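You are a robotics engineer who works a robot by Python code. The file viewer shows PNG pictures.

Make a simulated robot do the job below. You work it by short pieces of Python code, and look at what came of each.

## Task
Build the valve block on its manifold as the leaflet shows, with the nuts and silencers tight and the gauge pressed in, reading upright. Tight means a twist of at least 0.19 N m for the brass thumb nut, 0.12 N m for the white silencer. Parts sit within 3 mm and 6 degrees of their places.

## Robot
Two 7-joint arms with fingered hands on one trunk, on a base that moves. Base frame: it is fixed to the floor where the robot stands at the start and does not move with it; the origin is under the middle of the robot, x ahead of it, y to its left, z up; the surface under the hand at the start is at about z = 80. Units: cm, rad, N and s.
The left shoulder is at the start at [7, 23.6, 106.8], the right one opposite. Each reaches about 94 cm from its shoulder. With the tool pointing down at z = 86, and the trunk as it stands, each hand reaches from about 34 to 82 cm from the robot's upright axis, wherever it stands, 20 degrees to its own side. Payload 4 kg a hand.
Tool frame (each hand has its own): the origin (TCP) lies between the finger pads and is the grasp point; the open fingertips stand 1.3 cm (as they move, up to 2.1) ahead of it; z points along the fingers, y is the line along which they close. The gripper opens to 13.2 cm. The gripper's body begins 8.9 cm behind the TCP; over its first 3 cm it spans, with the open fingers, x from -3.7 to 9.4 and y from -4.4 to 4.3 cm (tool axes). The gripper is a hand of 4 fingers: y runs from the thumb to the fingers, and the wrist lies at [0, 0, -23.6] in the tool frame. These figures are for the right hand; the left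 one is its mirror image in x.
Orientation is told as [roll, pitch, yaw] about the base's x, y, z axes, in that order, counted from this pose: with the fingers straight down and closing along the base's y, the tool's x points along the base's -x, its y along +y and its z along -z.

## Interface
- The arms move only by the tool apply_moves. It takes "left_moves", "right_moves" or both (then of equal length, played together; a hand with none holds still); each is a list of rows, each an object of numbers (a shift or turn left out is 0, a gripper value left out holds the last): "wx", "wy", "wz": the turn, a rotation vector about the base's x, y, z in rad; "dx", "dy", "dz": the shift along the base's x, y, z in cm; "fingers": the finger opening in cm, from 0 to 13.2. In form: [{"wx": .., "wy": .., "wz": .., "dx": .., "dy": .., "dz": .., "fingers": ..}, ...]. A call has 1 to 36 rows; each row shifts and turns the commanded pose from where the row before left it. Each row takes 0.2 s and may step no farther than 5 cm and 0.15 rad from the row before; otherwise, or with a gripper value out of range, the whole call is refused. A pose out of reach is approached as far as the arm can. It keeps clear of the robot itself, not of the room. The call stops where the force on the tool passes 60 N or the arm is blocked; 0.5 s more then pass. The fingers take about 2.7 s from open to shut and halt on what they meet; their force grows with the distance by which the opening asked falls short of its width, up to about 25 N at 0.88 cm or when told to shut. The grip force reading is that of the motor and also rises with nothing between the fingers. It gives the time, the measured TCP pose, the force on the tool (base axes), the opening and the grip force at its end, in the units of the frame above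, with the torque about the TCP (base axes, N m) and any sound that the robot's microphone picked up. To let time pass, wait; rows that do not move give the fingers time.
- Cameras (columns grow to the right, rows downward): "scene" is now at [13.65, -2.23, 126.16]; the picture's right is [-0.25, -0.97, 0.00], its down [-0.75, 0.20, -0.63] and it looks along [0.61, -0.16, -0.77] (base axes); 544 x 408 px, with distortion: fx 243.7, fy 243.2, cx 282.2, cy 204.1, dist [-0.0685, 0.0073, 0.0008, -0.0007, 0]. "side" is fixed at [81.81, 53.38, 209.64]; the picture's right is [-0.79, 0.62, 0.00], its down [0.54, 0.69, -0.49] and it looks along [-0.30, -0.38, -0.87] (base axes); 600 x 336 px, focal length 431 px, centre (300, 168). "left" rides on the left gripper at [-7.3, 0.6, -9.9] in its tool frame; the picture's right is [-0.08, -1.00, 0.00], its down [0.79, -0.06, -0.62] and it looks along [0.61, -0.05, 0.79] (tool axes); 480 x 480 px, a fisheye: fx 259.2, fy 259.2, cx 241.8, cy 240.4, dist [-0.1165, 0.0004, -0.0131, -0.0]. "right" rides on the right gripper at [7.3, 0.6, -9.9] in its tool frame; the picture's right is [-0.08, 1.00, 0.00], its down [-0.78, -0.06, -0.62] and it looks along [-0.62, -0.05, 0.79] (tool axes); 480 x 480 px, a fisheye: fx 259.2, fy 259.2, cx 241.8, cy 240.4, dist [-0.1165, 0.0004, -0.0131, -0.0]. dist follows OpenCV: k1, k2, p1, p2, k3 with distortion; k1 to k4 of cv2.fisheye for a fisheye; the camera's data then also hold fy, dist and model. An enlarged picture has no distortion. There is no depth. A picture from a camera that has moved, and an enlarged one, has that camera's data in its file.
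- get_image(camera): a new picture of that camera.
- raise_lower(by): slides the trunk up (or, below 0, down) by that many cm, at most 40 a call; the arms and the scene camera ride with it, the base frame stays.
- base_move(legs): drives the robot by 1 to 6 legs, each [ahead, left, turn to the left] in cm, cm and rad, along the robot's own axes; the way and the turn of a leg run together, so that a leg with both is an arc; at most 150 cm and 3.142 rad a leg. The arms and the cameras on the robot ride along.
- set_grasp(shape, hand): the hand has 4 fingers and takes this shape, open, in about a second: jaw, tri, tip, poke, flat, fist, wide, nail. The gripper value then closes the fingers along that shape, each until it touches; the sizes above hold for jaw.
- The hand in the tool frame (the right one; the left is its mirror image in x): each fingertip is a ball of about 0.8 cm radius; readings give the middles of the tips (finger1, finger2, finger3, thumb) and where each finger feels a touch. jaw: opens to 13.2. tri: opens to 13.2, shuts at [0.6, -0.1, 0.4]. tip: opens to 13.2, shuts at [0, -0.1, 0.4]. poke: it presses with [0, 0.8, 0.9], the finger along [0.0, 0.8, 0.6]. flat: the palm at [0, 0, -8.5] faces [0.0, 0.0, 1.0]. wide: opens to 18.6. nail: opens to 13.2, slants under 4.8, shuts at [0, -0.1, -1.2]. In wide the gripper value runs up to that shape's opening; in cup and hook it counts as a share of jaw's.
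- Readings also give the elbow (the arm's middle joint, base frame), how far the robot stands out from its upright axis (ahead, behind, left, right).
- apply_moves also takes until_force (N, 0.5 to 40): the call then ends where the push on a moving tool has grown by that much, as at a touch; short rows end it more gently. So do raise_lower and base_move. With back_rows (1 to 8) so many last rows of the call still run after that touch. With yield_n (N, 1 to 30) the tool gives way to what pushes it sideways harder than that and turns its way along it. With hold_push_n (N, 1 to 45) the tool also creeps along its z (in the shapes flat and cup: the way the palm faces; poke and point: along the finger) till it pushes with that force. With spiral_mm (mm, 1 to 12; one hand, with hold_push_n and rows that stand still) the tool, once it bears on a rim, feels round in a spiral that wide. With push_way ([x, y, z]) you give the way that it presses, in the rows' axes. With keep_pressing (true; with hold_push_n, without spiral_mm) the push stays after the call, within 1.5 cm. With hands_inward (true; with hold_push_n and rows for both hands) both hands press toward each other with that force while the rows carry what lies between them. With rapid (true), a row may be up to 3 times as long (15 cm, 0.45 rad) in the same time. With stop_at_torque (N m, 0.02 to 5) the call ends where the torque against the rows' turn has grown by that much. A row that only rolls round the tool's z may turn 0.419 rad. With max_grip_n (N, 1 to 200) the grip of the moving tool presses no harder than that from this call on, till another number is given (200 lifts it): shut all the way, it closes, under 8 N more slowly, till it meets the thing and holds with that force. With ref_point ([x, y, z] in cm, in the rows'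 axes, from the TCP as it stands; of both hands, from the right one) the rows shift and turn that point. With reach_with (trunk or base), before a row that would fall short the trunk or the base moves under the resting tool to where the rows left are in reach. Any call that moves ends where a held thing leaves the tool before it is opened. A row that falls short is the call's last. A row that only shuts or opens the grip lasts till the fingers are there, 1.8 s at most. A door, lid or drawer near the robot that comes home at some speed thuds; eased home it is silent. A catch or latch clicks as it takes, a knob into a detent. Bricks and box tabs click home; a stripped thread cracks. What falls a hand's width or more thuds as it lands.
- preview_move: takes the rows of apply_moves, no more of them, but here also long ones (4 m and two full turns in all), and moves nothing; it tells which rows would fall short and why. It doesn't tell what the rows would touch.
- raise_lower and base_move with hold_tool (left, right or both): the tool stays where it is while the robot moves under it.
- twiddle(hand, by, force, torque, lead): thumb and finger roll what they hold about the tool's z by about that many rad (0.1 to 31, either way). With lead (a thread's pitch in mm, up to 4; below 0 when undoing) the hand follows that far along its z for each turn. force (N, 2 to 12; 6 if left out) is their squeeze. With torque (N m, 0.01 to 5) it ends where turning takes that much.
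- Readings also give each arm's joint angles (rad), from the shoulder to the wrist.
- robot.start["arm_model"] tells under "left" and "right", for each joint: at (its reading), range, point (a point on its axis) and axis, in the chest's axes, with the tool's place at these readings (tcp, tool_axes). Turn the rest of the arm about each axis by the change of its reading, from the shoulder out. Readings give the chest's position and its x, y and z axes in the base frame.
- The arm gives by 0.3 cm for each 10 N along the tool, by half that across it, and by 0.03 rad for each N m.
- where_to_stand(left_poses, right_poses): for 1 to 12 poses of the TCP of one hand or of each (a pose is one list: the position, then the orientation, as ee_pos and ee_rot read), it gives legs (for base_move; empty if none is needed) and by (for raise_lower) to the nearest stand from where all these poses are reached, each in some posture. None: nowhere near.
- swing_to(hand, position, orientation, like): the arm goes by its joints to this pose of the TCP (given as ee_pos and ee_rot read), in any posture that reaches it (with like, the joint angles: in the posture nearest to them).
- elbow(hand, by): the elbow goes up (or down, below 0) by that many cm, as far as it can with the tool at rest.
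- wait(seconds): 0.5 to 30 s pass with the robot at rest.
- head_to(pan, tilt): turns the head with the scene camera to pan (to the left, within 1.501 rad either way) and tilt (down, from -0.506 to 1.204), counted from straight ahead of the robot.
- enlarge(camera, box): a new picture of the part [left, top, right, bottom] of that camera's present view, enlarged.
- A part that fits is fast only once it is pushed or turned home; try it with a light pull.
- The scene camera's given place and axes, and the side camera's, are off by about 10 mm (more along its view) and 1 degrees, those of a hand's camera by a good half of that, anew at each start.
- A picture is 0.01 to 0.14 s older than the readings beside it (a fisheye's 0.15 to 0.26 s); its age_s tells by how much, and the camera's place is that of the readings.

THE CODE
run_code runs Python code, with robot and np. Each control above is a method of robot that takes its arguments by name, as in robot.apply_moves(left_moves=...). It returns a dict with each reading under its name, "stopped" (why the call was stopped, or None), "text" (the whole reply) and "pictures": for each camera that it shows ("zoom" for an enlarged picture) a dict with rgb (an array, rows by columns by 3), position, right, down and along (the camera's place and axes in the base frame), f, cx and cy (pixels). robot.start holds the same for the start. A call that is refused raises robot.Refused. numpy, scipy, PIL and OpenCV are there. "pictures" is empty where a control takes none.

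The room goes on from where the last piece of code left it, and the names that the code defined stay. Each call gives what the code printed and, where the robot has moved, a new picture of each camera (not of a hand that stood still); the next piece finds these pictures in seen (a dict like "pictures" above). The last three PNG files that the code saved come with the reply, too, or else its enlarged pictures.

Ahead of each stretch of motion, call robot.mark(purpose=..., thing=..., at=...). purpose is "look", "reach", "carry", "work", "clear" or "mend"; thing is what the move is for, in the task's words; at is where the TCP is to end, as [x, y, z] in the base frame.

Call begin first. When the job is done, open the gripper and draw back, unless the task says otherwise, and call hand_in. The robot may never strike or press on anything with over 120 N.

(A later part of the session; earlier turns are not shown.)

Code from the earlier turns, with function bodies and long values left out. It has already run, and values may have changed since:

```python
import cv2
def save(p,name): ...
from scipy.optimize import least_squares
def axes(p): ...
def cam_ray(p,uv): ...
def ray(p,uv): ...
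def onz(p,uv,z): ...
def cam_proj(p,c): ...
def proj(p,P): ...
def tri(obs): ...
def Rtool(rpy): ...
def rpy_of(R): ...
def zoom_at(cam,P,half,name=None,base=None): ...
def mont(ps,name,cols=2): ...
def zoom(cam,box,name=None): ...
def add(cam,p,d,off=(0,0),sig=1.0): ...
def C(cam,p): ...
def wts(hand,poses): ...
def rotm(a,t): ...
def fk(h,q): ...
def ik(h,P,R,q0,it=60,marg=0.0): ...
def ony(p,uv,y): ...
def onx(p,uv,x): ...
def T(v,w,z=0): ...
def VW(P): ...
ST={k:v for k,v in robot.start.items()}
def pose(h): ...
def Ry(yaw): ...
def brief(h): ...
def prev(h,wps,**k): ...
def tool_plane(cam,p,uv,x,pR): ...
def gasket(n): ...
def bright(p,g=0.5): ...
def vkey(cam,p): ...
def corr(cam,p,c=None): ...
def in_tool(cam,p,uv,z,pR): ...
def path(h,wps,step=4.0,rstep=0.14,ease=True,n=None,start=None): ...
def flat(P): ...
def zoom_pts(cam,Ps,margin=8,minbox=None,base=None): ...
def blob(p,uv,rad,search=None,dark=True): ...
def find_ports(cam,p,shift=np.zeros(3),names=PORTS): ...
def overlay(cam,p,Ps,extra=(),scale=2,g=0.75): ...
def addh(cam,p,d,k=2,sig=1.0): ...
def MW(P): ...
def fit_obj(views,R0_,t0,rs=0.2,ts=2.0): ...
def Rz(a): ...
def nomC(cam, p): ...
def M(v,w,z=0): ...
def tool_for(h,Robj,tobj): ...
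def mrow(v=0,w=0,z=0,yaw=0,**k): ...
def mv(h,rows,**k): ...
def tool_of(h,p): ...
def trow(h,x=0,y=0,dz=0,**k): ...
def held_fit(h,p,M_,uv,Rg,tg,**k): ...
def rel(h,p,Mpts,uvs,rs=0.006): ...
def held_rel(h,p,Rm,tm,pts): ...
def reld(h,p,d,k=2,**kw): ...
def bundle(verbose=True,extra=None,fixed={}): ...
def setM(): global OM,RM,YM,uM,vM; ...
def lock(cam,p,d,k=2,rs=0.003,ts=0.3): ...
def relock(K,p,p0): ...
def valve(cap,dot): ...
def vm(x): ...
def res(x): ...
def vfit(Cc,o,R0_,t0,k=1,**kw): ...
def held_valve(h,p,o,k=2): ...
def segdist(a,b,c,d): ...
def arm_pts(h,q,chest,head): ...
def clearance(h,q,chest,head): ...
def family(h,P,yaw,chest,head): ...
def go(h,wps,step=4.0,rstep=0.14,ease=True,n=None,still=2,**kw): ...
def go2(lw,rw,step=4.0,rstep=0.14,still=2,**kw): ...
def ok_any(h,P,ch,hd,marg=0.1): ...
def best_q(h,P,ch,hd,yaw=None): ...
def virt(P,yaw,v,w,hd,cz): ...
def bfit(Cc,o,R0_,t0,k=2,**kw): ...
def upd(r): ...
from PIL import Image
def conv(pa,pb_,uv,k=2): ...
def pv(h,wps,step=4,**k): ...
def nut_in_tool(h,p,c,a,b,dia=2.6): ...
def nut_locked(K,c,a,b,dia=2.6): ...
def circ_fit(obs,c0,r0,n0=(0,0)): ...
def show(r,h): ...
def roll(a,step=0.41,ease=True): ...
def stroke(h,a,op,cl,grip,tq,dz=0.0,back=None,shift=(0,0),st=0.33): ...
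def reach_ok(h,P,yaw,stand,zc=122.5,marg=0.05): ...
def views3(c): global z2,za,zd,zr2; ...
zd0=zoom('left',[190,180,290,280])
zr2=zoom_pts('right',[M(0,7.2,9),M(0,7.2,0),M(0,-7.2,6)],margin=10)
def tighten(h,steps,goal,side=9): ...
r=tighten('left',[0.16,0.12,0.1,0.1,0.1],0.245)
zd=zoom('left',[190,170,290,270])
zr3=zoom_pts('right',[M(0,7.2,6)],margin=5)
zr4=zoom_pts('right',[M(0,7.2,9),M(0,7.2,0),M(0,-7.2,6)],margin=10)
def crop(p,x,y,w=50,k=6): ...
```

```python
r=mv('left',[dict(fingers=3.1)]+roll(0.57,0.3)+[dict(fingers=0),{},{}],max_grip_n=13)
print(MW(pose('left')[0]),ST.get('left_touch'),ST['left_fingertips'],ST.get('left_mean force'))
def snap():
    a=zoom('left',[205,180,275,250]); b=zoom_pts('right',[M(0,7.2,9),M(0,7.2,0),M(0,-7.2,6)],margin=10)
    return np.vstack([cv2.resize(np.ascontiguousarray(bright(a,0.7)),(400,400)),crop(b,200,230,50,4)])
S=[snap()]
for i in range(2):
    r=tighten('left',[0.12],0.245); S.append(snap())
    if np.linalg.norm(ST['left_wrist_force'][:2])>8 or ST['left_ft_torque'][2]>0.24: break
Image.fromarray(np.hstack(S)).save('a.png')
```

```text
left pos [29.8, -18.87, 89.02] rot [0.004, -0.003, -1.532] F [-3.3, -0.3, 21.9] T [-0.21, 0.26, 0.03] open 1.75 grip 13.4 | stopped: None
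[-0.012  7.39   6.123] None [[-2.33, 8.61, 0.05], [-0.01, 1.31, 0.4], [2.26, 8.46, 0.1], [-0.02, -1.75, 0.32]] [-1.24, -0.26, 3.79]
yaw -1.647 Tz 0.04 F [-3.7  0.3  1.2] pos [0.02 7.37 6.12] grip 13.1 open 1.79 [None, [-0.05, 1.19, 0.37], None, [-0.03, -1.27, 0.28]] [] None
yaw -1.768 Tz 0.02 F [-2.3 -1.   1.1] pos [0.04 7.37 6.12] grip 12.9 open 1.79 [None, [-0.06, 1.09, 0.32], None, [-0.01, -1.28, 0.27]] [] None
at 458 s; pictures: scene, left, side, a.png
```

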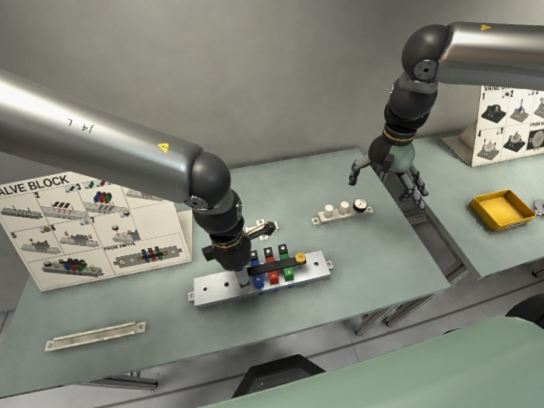

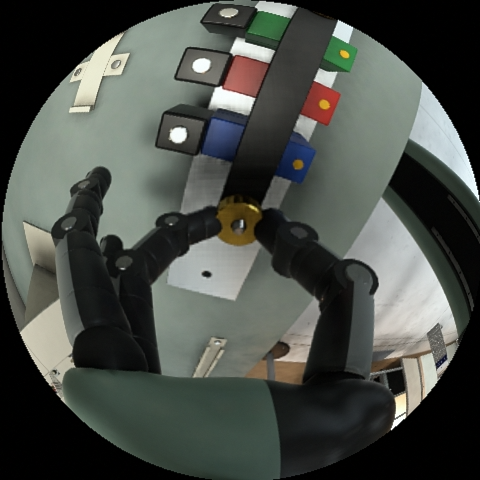

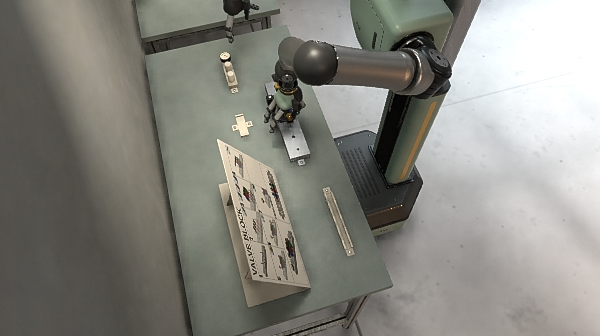

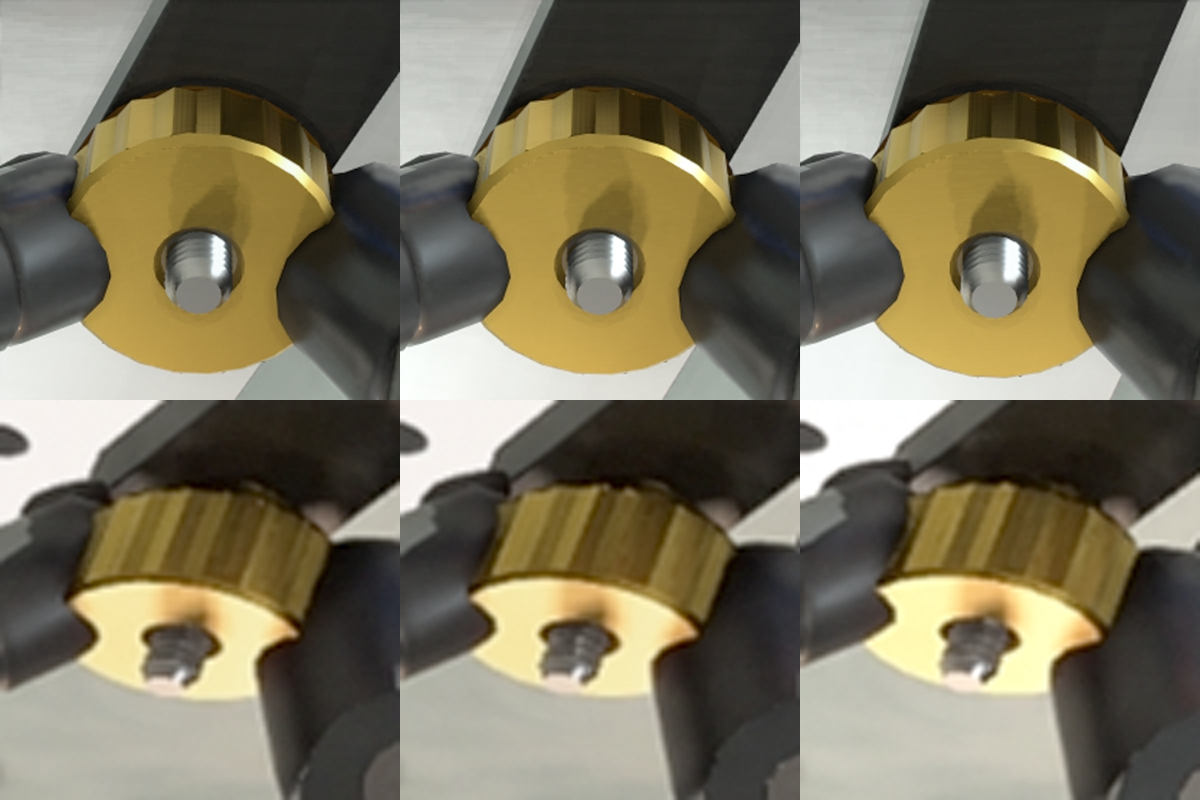

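```python
r=tighten('left',[0.16,0.16],0.245)
S=[snap()]
if ST['left_ft_torque'][2]<0.245 and np.linalg.norm(ST['left_wrist_force'][:2])<8:
    r=mv('left',[dict(fingers=3.1),trow('left',0,0.06,0)]+roll(0.57,0.3)+[dict(fingers=0),{}],max_grip_n=13)
    print(ST.get('left_touch')); S.append(snap())
    r=tighten('left',[0.19,0.19,0.19],0.245); S.append(snap())
Image.fromarray(np.hstack(S)).save('a.png')
```

```text
yaw -1.928 Tz -0.01 F [-1.3 -0.6  0.2] pos [0.07 7.44 5.88] grip 12.5 open 1.77 [None, [0.01, 1.14, 0.34], None, [-0.02, -1.31, 0.31]] [] None
yaw -2.086 Tz 0.09 F [-3.4  1.2 22.4] pos [-0.04  7.32  6.07] grip 13.5 open 1.84 None [] None
left pos [30.03, -18.96, 88.96] rot [0.003, -0.002, -1.524] F [3.3, 0.1, 3.1] T [-0.01, 0.02, -0.01] open 2.09 grip 12.6 | stopped: None
[None, [0.3, 1.07, 1.03], None, [0.08, -1.51, 0.21]]
yaw -1.706 Tz 0.09 F [ 3.  -0.4 16.8] pos [0.3  7.31 6.1 ] grip 12.6 open 1.9 None [] None
yaw -1.899 Tz 0.0 F [ 2.5 -1.5  1.9] pos [0.18 7.32 5.96] grip 12.8 open 1.85 [None, [-0.02, 0.86, 0.37], None, [-0.04, -1.53, 0.21]] [] None
yaw -2.092 Tz 0.0 F [ 4.3 -2.   0.7] pos [0.22 7.37 6.06] grip 13.0 open 1.85 [None, [0.01, 1.02, 0.46], None, [-0.05, -1.35, 0.19]] [] None
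at 466 s; pictures: scene, left, side, a.png
```

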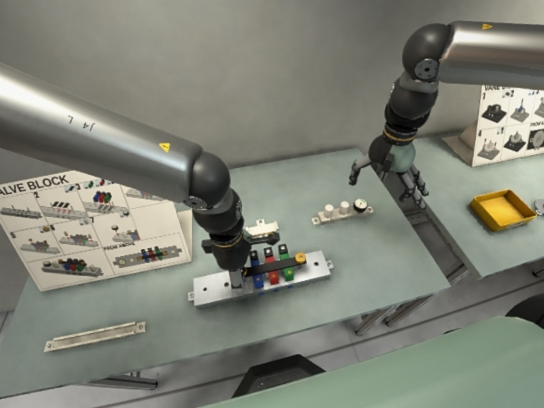

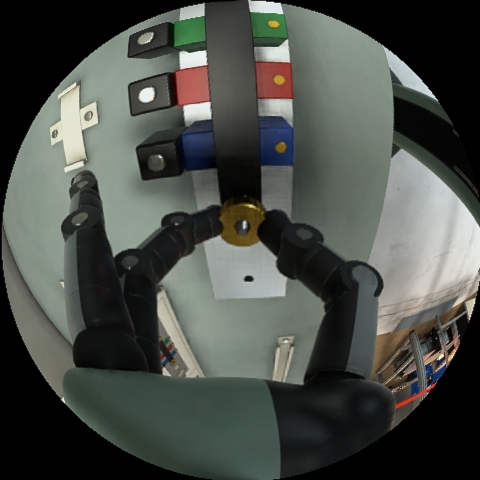

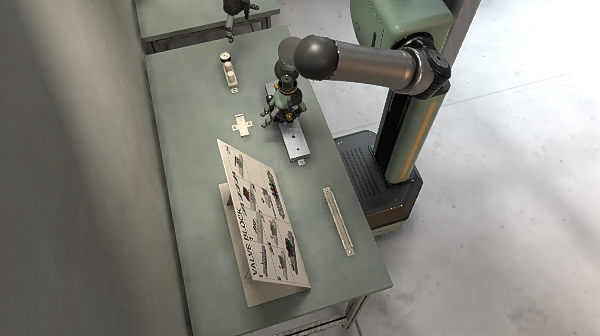

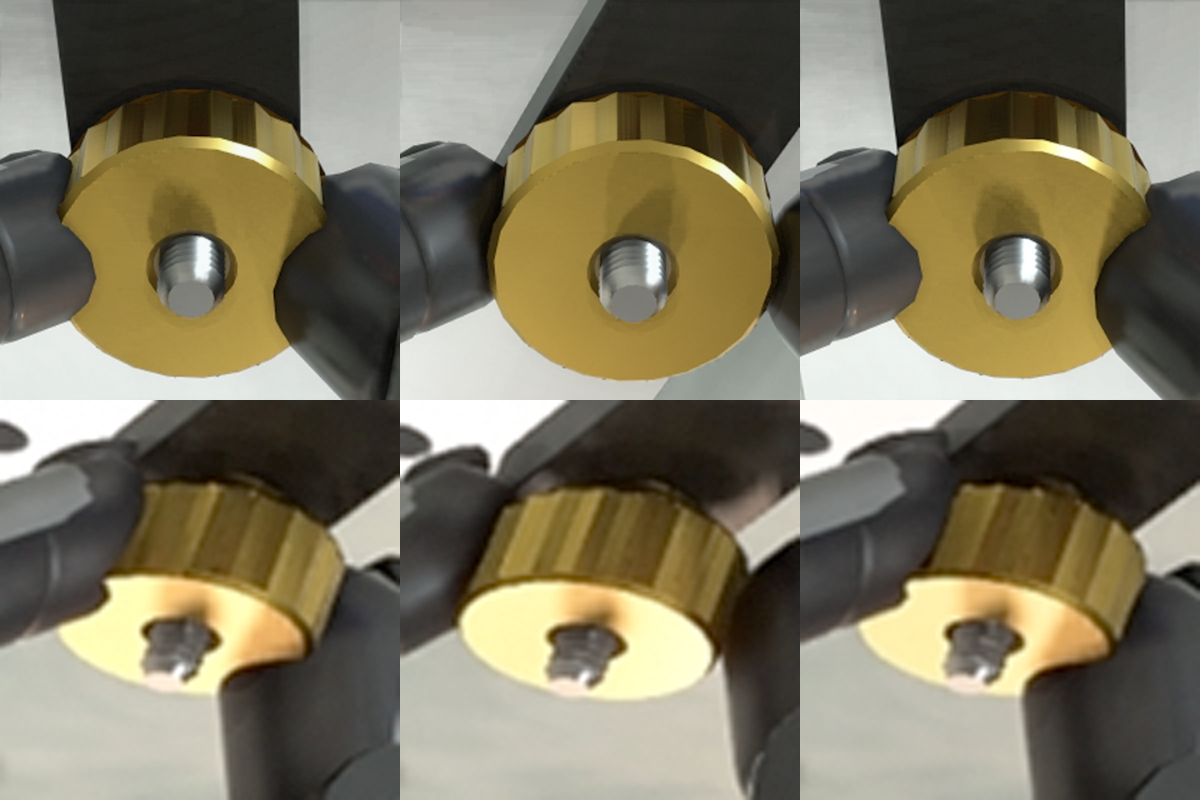

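```python
zd5=zoom('left',[200,185,280,265])
def big(p,c,w=55,k=6):
    x,y=int(c[0]/2),int(c[1]/2)
    return cv2.resize(np.ascontiguousarray(bright(p,0.8)[y-w:y+w,x-w:x+w]),None,fx=k,fy=k,interpolation=cv2.INTER_CUBIC),(x-w,y-w)
ims=[big(zd0,(469,650)),big(zd,(478,570))]
c5=conv(zd,zd5,(487,572)); ims.append(big(zd5,c5,w=66,k=5))
print([i[1] for i in ims],zd0['f'],zd['f'],zd5['f'])
Image.fromarray(np.hstack([i[0] for i in ims[:2]])).save('a.png'); Image.fromarray(ims[2][0]).save('b.png')
```

```text
[(179, 270), (184, 230), (178, 198)] 1191.1 1180.5 1506.3
at 466 s; pictures: a.png, b.png
```

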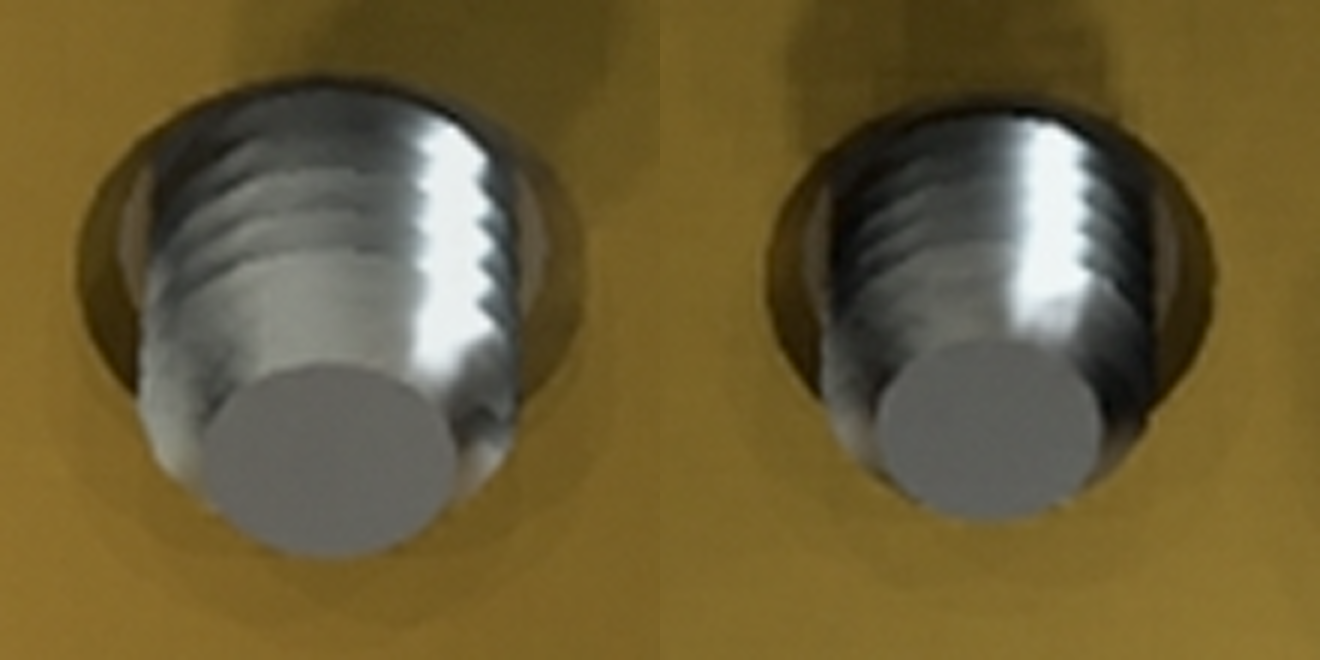

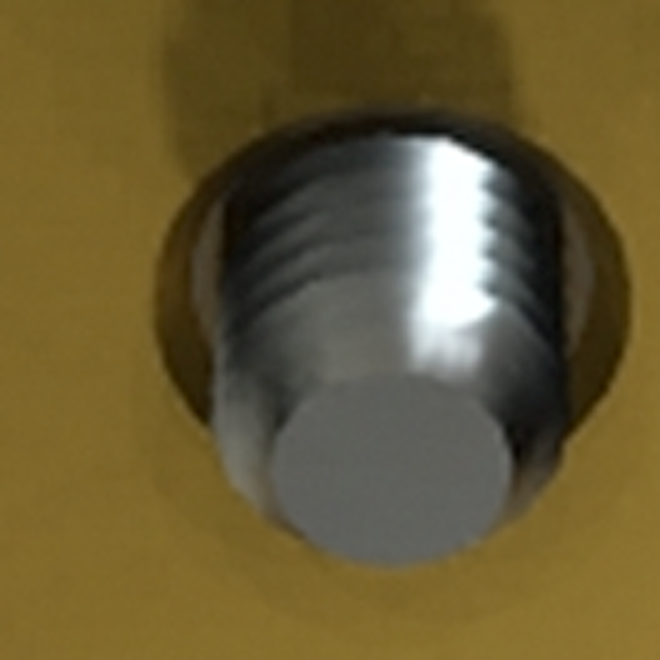

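```python
def protr(p,org,k,near,left,right,disc,xo=0,rh=0.41):
    Cc=C('left',p); pt,Rt=tool_of('left',p)
    def rr(u):
        o_,d_=ray(Cc,np.array([(u[0]-xo)/k+org[0],u[1]/k+org[1]])); d_=Rt.T@d_; return Rt.T@(o_-pt),d_/np.linalg.norm(d_)
    o_,dl=rr(left); _,dr=rr(right); _,dn=rr(near); _,dc=rr(disc)
    def res(x):
        c=x[:3]; out=[]
        s=(c[2]-o_[2])/dn[2]; P=o_+s*dn; out+= [np.linalg.norm((P-c)[:2])-rh]
        for d_ in (dl,dr):
            s=(c[2]-o_[2])/d_[2]; P=o_+s*d_; out+=[(abs(P[1]-c[1])-rh)]
        s=(c[2]-x[3]-o_[2])/dc[2]; P=o_+s*dc; out+=[P[0]-c[0]]
        return out
    s=least_squares(res,[0,0,-0.5,0.45]); return s.x
print(protr(zd0,(179,270),6,(331,71),(77,265),(586,265),(329,461)))
print(protr(zd,(184,230),6,(991,89),(766,268),(1216,268),(990,429.5),xo=660))
print(protr(zd5,(178,198),5,(393,104),(153,298),(632,298),(392,469.5)))
```

```text
[-0.975 -0.009 -1.561  1.442]
[-0.053 -0.056  0.123  0.477]
[-0.032 -0.209  0.072  0.485]
at 466 s; pictures: none, as the robot has not moved
```

```python
def protr(p,org,k,near,left,right,disc,xo=0,rh=0.41):
    Cc=C('left',p); pt,Rt=tool_of('left',p)
    def rr(u):
        o_,d_=ray(Cc,np.array([(u[0]-xo)/k+org[0],u[1]/k+org[1]])); d_=Rt.T@d_; return Rt.T@(o_-pt),d_/np.linalg.norm(d_)
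    o_,dl=rr(left); _,dr=rr(right); _,dn=rr(near); _,dc=rr(disc)
    w=abs(dl[1]/dl[2]-dr[1]/dr[2]); H=2*rh/w
    cx=o_[0]+H*dn[0]/dn[2]+rh
    Hs=(cx-o_[0])*dc[2]/dc[0]
    return round(cx,3),round(o_[2]+H,3),round(H-Hs,4)
print(protr(zd0,(179,270),6,(331,71),(77,265),(586,265),(329,461)))
print(protr(zd,(184,230),6,(991,89),(766,268),(1216,268),(990,429.5),xo=660))
print(protr(zd5,(178,198),5,(393,104),(153,298),(632,298),(392,469.5)))
```

```text
(np.float64(-0.156), np.float64(-1.561), np.float64(0.4692))
(np.float64(-0.052), np.float64(0.123), np.float64(0.4751))
(np.float64(-0.031), np.float64(0.072), np.float64(0.4826))
at 466 s; pictures: none, as the robot has not moved
```

```python
r=mv('left',[dict(fingers=3.2),trow('left',-0.02,-0.15,0.42)]+roll(3.5)+[dict(fingers=1.5),{}],max_grip_n=9)
print(MW(pose('left')[0]),ST.get('left_touch'))
if np.linalg.norm(ST['left_wrist_force'])<6:
    r=mv('left',roll(-3.4,0.2)+[{},{}],stop_at_torque=0.09); print(MW(pose('left')[0]),ST.get('left_touch'))
    print([l for l in r['text'].split('\n') if not l.startswith(('left_','right_'))])
zd5=zoom('left',[200,185,280,265]); Image.fromarray(overlay('left',zd5,[],g=0.8)).save('a.png')
zr4=zoom_pts('right',[M(0,7.2,9),M(0,7.2,0),M(0,-7.2,6)],margin=10); Image.fromarray(overlay('right',zr4,[],g=0.7)).save('b.png')
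```

```text
left pos [29.69, -18.92, 89.14] rot [0.001, -0.007, 1.41] F [-0.3, 0.9, -1.9] T [0.01, -0.01, -0.02] open 2.25 grip 9.0 | stopped: None
[-0.096  7.303  6.243] [None, [0.22, 1.31, 0.52], None, [0.07, -1.38, 0.33]]
left pos [29.53, -18.94, 89.36] rot [0.004, -0.006, -0.673] F [-3.4, 0.2, -0.8] T [0.0, -0.02, 0.03] open 2.15 grip 9.3 | stopped: stopped in row 12 (left hand): the torque grew by the amount asked; the commanded pose is now the measured one
[-0.238  7.226  6.463] [None, [-0.12, 1.23, 0.52], None, [0.01, -1.36, 0.34]]
['t: 476.1', "left joints allow a turn about the tool's z of: [1.571, -4.538]", 'trunk travel left (down, up): [-70.4, 23.6]', 'robot x, y, heading: [-7.56, -7.32, -0.368]', 'stands out: [54.7, 28.8, 34.5, 59.1]', 'chest position: [-7.16, -7.53, 122.34]', 'chest axes: [[0.9325, -0.3612, -0.0032], [0.3612, 0.9325, 0.0014], [0.0025, -0.0025, 1.0]]', 'head pan, tilt: [-0.258, 0.881]', 'stopped in row 12 (left hand): the torque grew by the amount asked; the commanded pose is now the measured one']
at 476 s; pictures: scene, left, side, a.png, b.png
```

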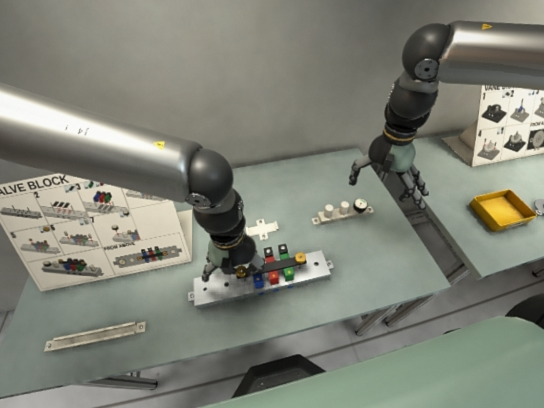

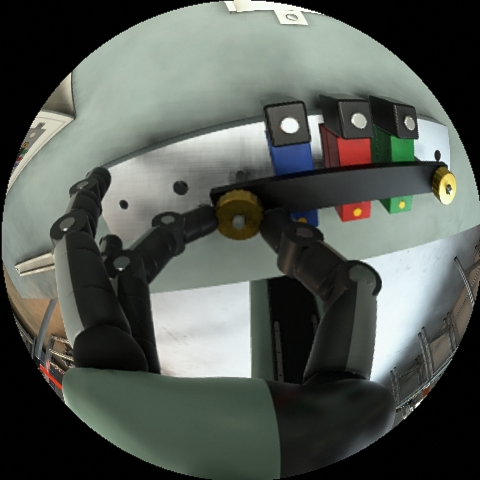

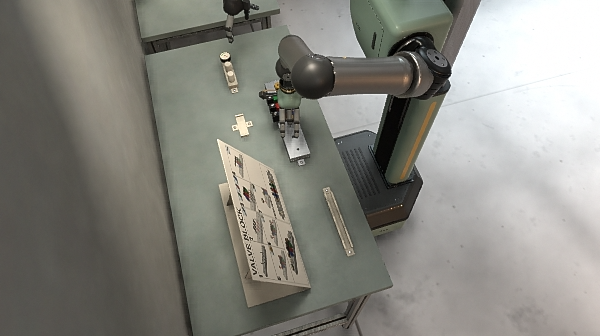

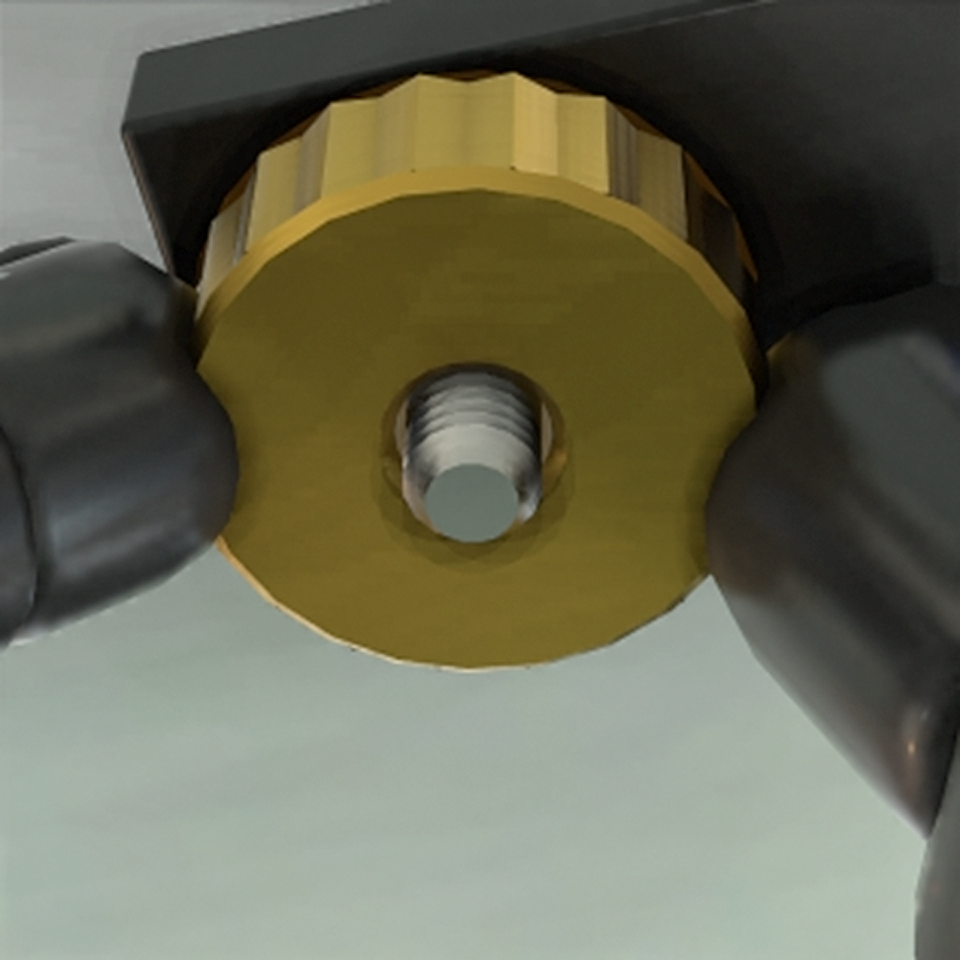

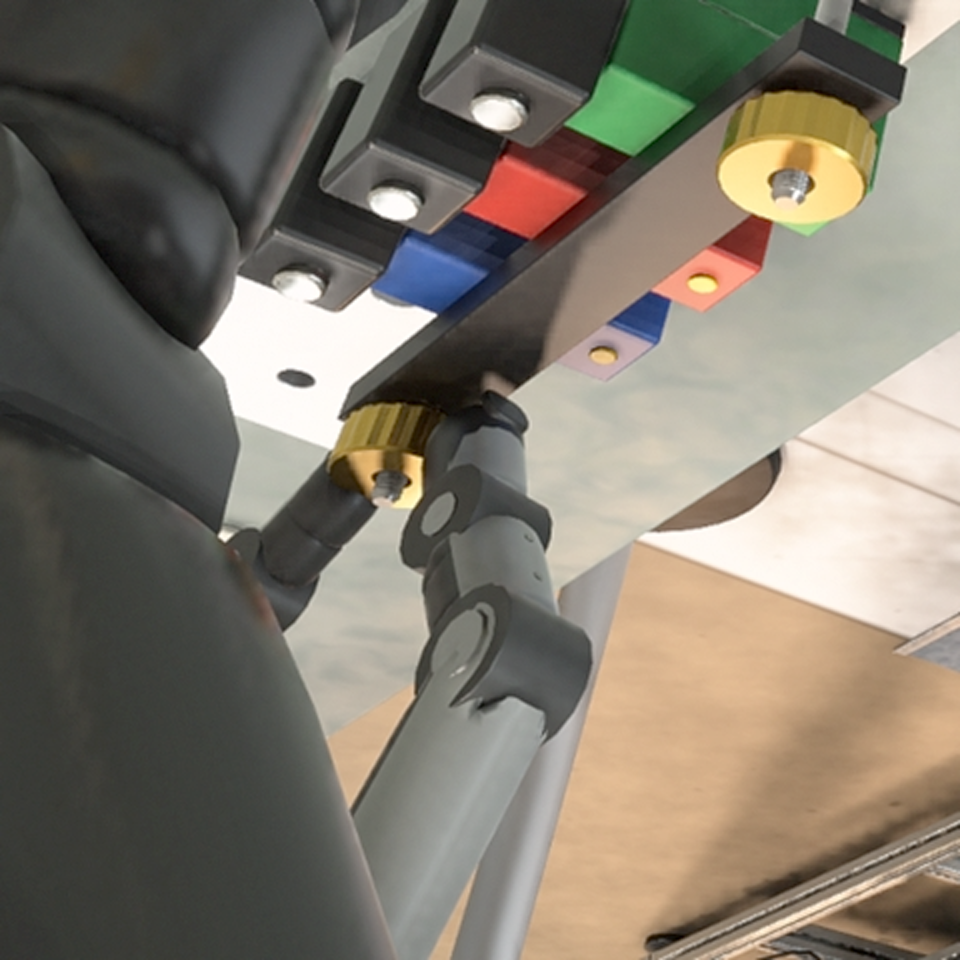

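```python
zs=zoom_pts('scene',[M(0,10,8),M(0,-10,8),M(0,-12,0),M(0,12,0)]); Image.fromarray(overlay('scene',zs,[],g=0.6)).save('c.png')
zr5=zoom_pts('right',[M(0,-7.2,9),M(0,-7.2,0),M(0,-14.5,0),M(4,0,2)],margin=4); Image.fromarray(overlay('right',zr5,[],g=0.6)).save('b.png')
zl=zoom('left',[230,90,430,290]); Image.fromarray(overlay('left',zl,[],g=0.55)).save('a.png')
print(protr(zd5,(0,0),2,(473,361),(379,438),(567,438),(472,503)))
```

```text
(np.float64(-0.14), np.float64(0.483), np.float64(0.4785))
at 476 s; pictures: c.png, b.png, a.png
```

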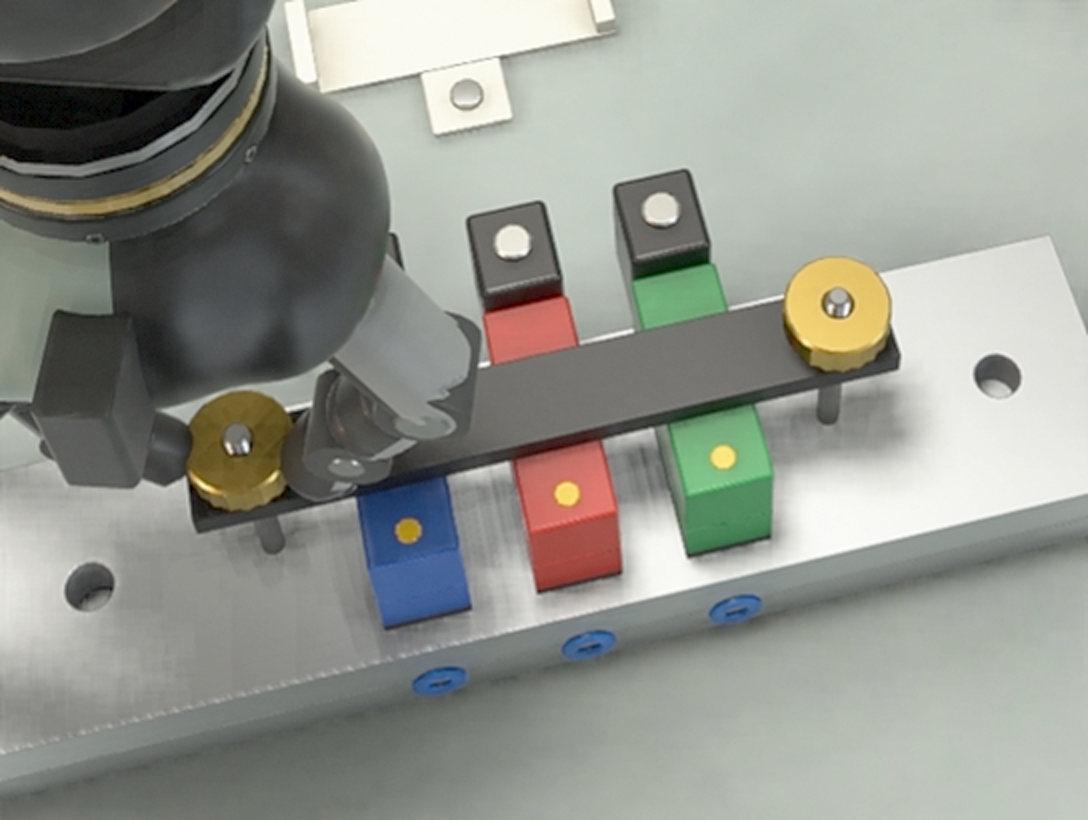

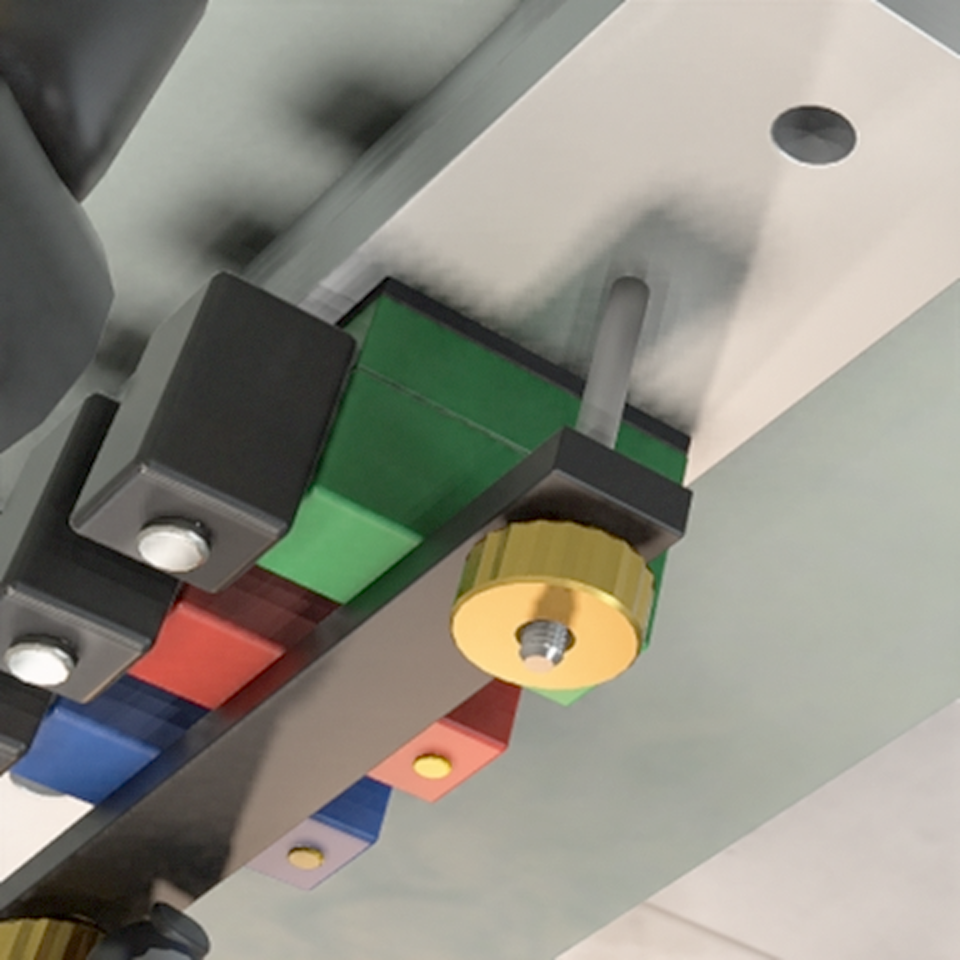

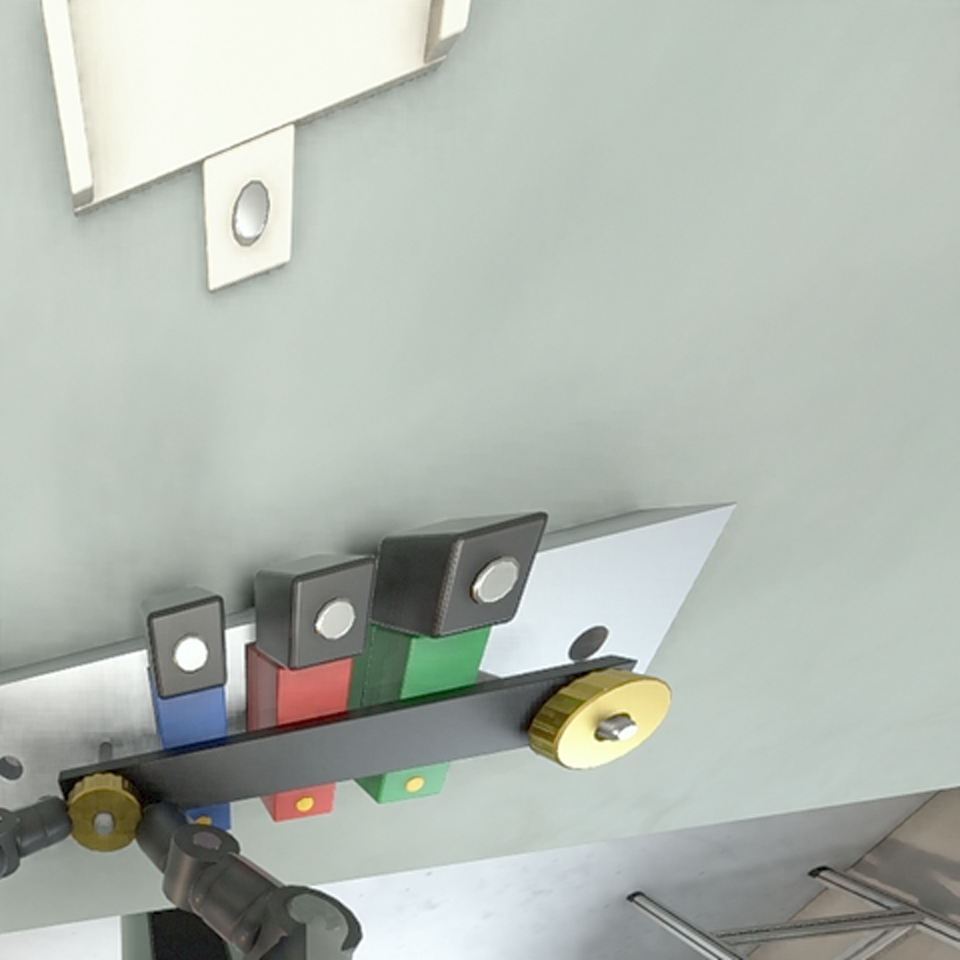

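```python
def snapL(box=[205,180,275,250]):
    a=zoom('left',box); return a
Ps=[snapL()]
for i in range(2):
    r=tighten('left',[0.11],0.245); Ps.append(snapL())
Image.fromarray(np.hstack([np.ascontiguousarray(bright(a,0.7)) for a in Ps])).save('a.png')
```

```text
yaw -0.785 Tz 0.05 F [-2.9 -0.4 -0.3] pos [-0.43  7.37  6.43] grip 8.9 open 2.15 [None, [-0.23, 1.19, 0.49], None, [-0.2, -1.32, 0.28]] [] None
yaw -0.89 Tz 0.1 F [-4.4  4.4  0.3] pos [-0.47  7.47  6.29] grip 9.4 open 2.15 [None, [-0.15, 1.18, 0.53], None, [-0.33, -1.24, 0.25]] [] None
at 478 s; pictures: scene, left, side, a.png
```

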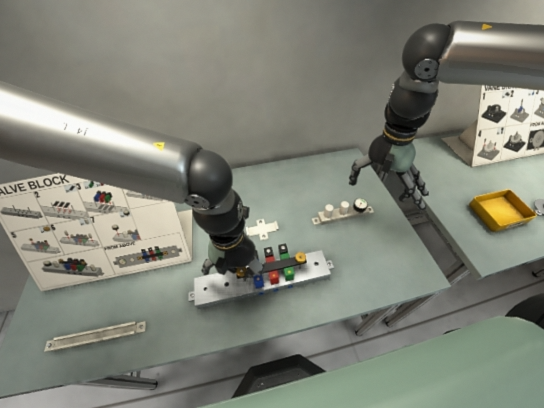

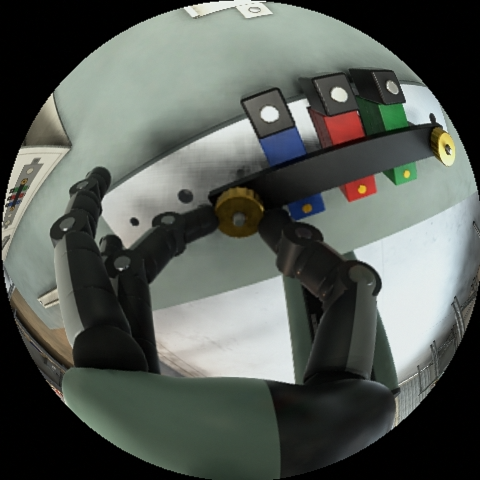

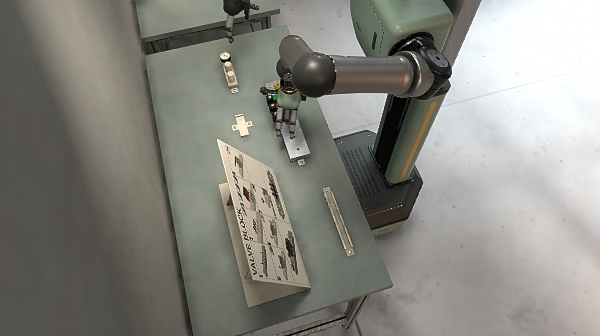

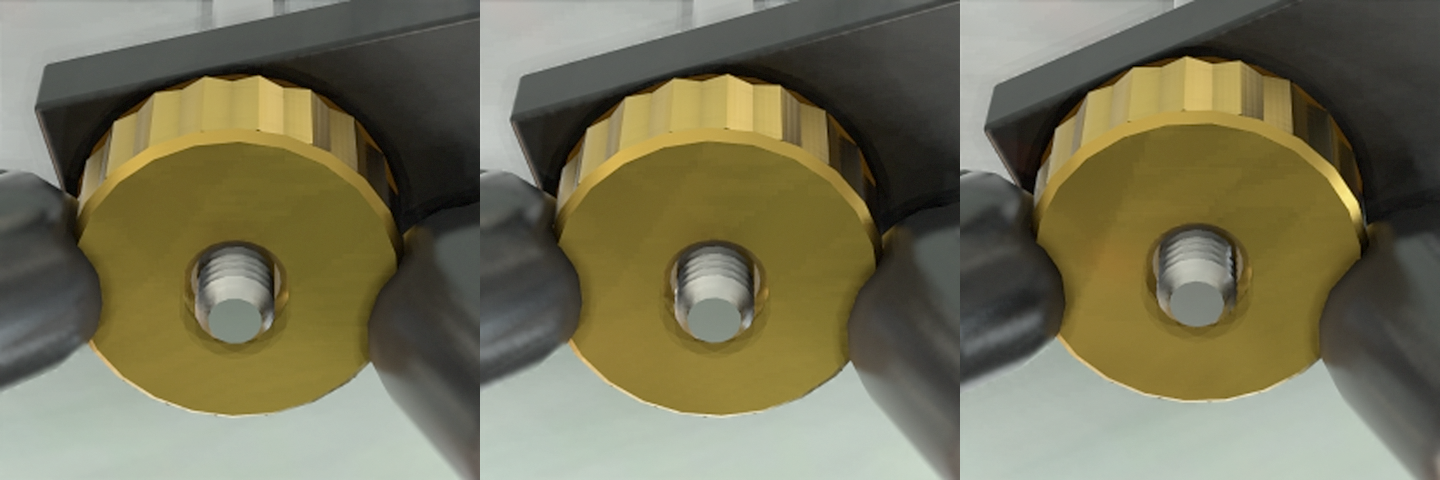

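```python
r=mv('left',[dict(fingers=3.4),mrow(0.2,-0.02,0.1,-0.12)]+roll(-0.36,0.2))
r=upd(robot.set_grasp(shape='nail',hand='left'))
r=mv('left',[dict(fingers=3.2),{}])
print(MW(pose('left')[0]))
pT,RT=pose('left'); tg=M(0.0,7.22,4.75)-RT@np.array([0,-0.1,0])
r=go('left',[(tg,Ry(-1.38),None)],step=0.7,rstep=0.08,ease=False,still=3,until_force=4); print(MW(pose('left')[0]),ST.get('left_touch'),ST['left_fingertips'])
zd=zoom('left',[190,180,290,280]); pt2,Rt2=tool_of('left',zd)
Image.fromarray(overlay('left',zd,[pt2+Rt2@np.array(t) for t in ST['left_fingertips'][1::2]]+[pt2+Rt2@np.array([0,-0.08,-1.35])],g=0.7)).save('a.png')
```

```text
left pos [29.89, -19.17, 89.46] rot [0.004, -0.011, -1.373] F [0.1, 0.0, 0.2] T [0.02, -0.02, 0.04] open 3.39 grip 0.1 | stopped: None
left pos [29.89, -19.16, 89.45] rot [0.006, -0.01, -1.373] F [0.1, 0.4, -0.1] T [0.04, -0.03, -0.02] open 3.27 grip 0.0 | stopped: None
[0.178 7.152 6.553]
left pos [29.75, -18.96, 87.62] rot [-0.002, 0.002, -1.38] F [-1.4, 1.0, 0.6] T [-0.03, 0.01, 0.02] open 3.31 grip 0.0 | stopped: None
[-0.025  7.288  4.723] None [[-2.25, 10.35, -1.32], [0.04, 2.3, -1.08], [2.26, 10.17, -1.16], [0.03, -2.62, -1.17]]
at 486 s; pictures: scene, left, side, a.png
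```

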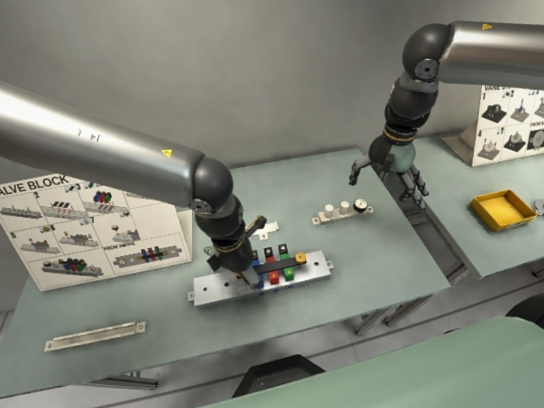

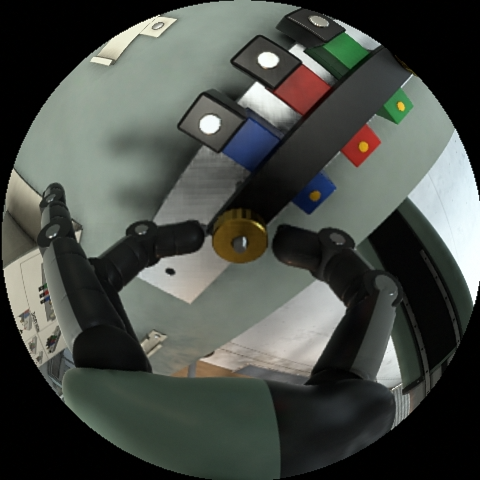

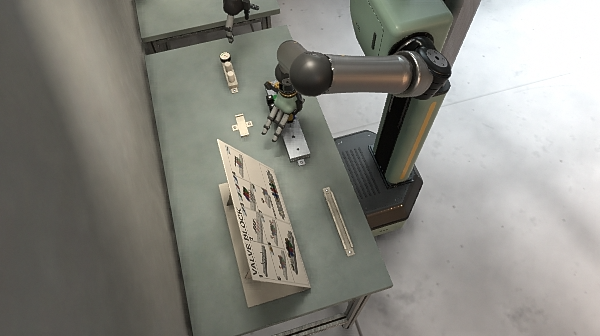

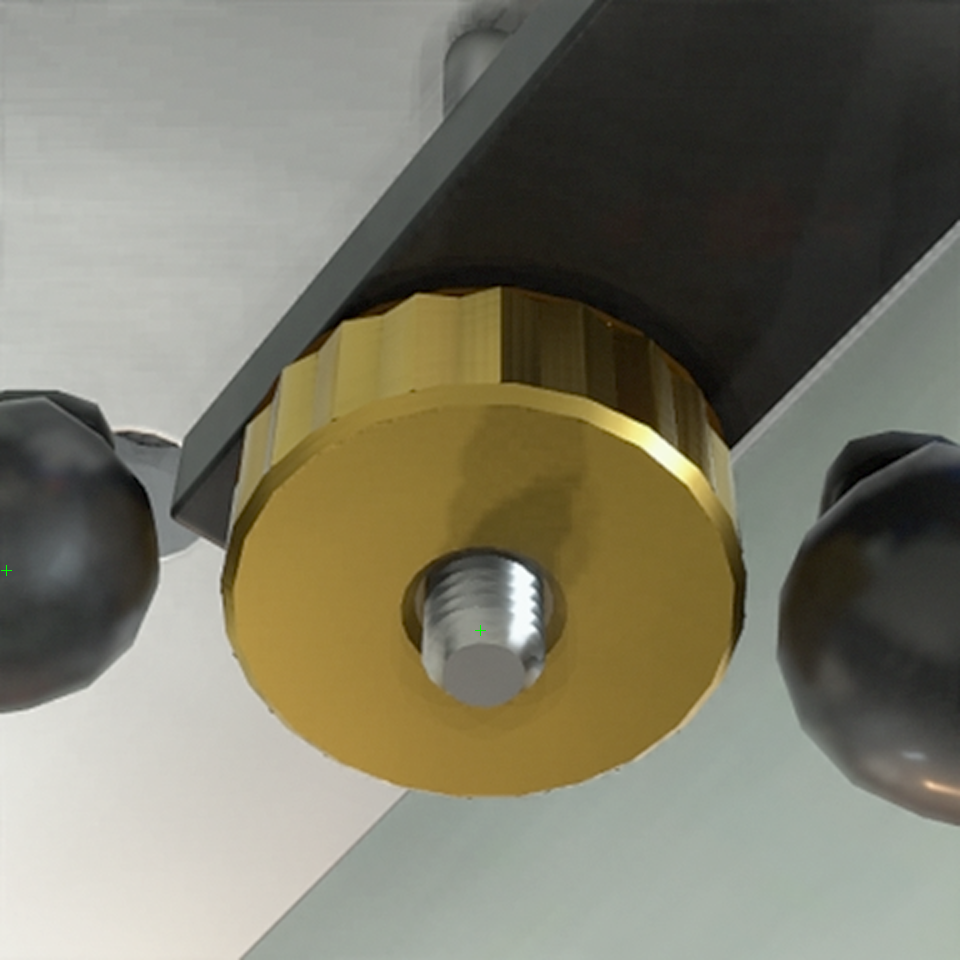

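```python
nt=nut_in_tool('left',zd,(484,611),(220,590),(746,595),dia=2.58); print(nt, protr(zd,(0,0),2,(484,547),(401,610),(567,610),(483,675.5)))
r=mv('left',[trow('left',nt[0],nt[1]+0.08,-(nt[2]+1.58)),{},dict(fingers=0),{},{}],max_grip_n=20)
print(MW(pose('left')[0]),ST.get('left_touch'),ST['left_fingertips'],ST.get('left_mean force'))
zd=zoom('left',[190,180,290,280]); pt2,Rt2=tool_of('left',zd)
Image.fromarray(overlay('left',zd,[pt2+Rt2@np.array(t) for t in ST['left_fingertips'][1::2]]+[pt2+Rt2@np.array([0,-0.08,-1.58])],g=0.7)).save('a.png')
```

```text
[-0.151 -0.086 -1.387] (np.float64(-0.072), np.float64(-1.306), np.float64(0.4815))
left pos [29.73, -19.02, 87.41] rot [-0.002, 0.002, -1.379] F [1.2, -0.2, 0.0] T [-0.03, -0.02, 0.04] open 1.52 grip 20.0 | stopped: None
[-0.022  7.225  4.513] [None, [0.04, 1.07, -1.22], None, [0.11, -1.35, -1.29]] [[-2.33, 9.24, -0.43], [-0.03, 1.3, -1.23], [2.28, 9.23, -0.36], [0.03, -1.96, -1.32]] [0.05, 0.07, 0.23]
at 488 s; pictures: scene, left, side, a.png
```

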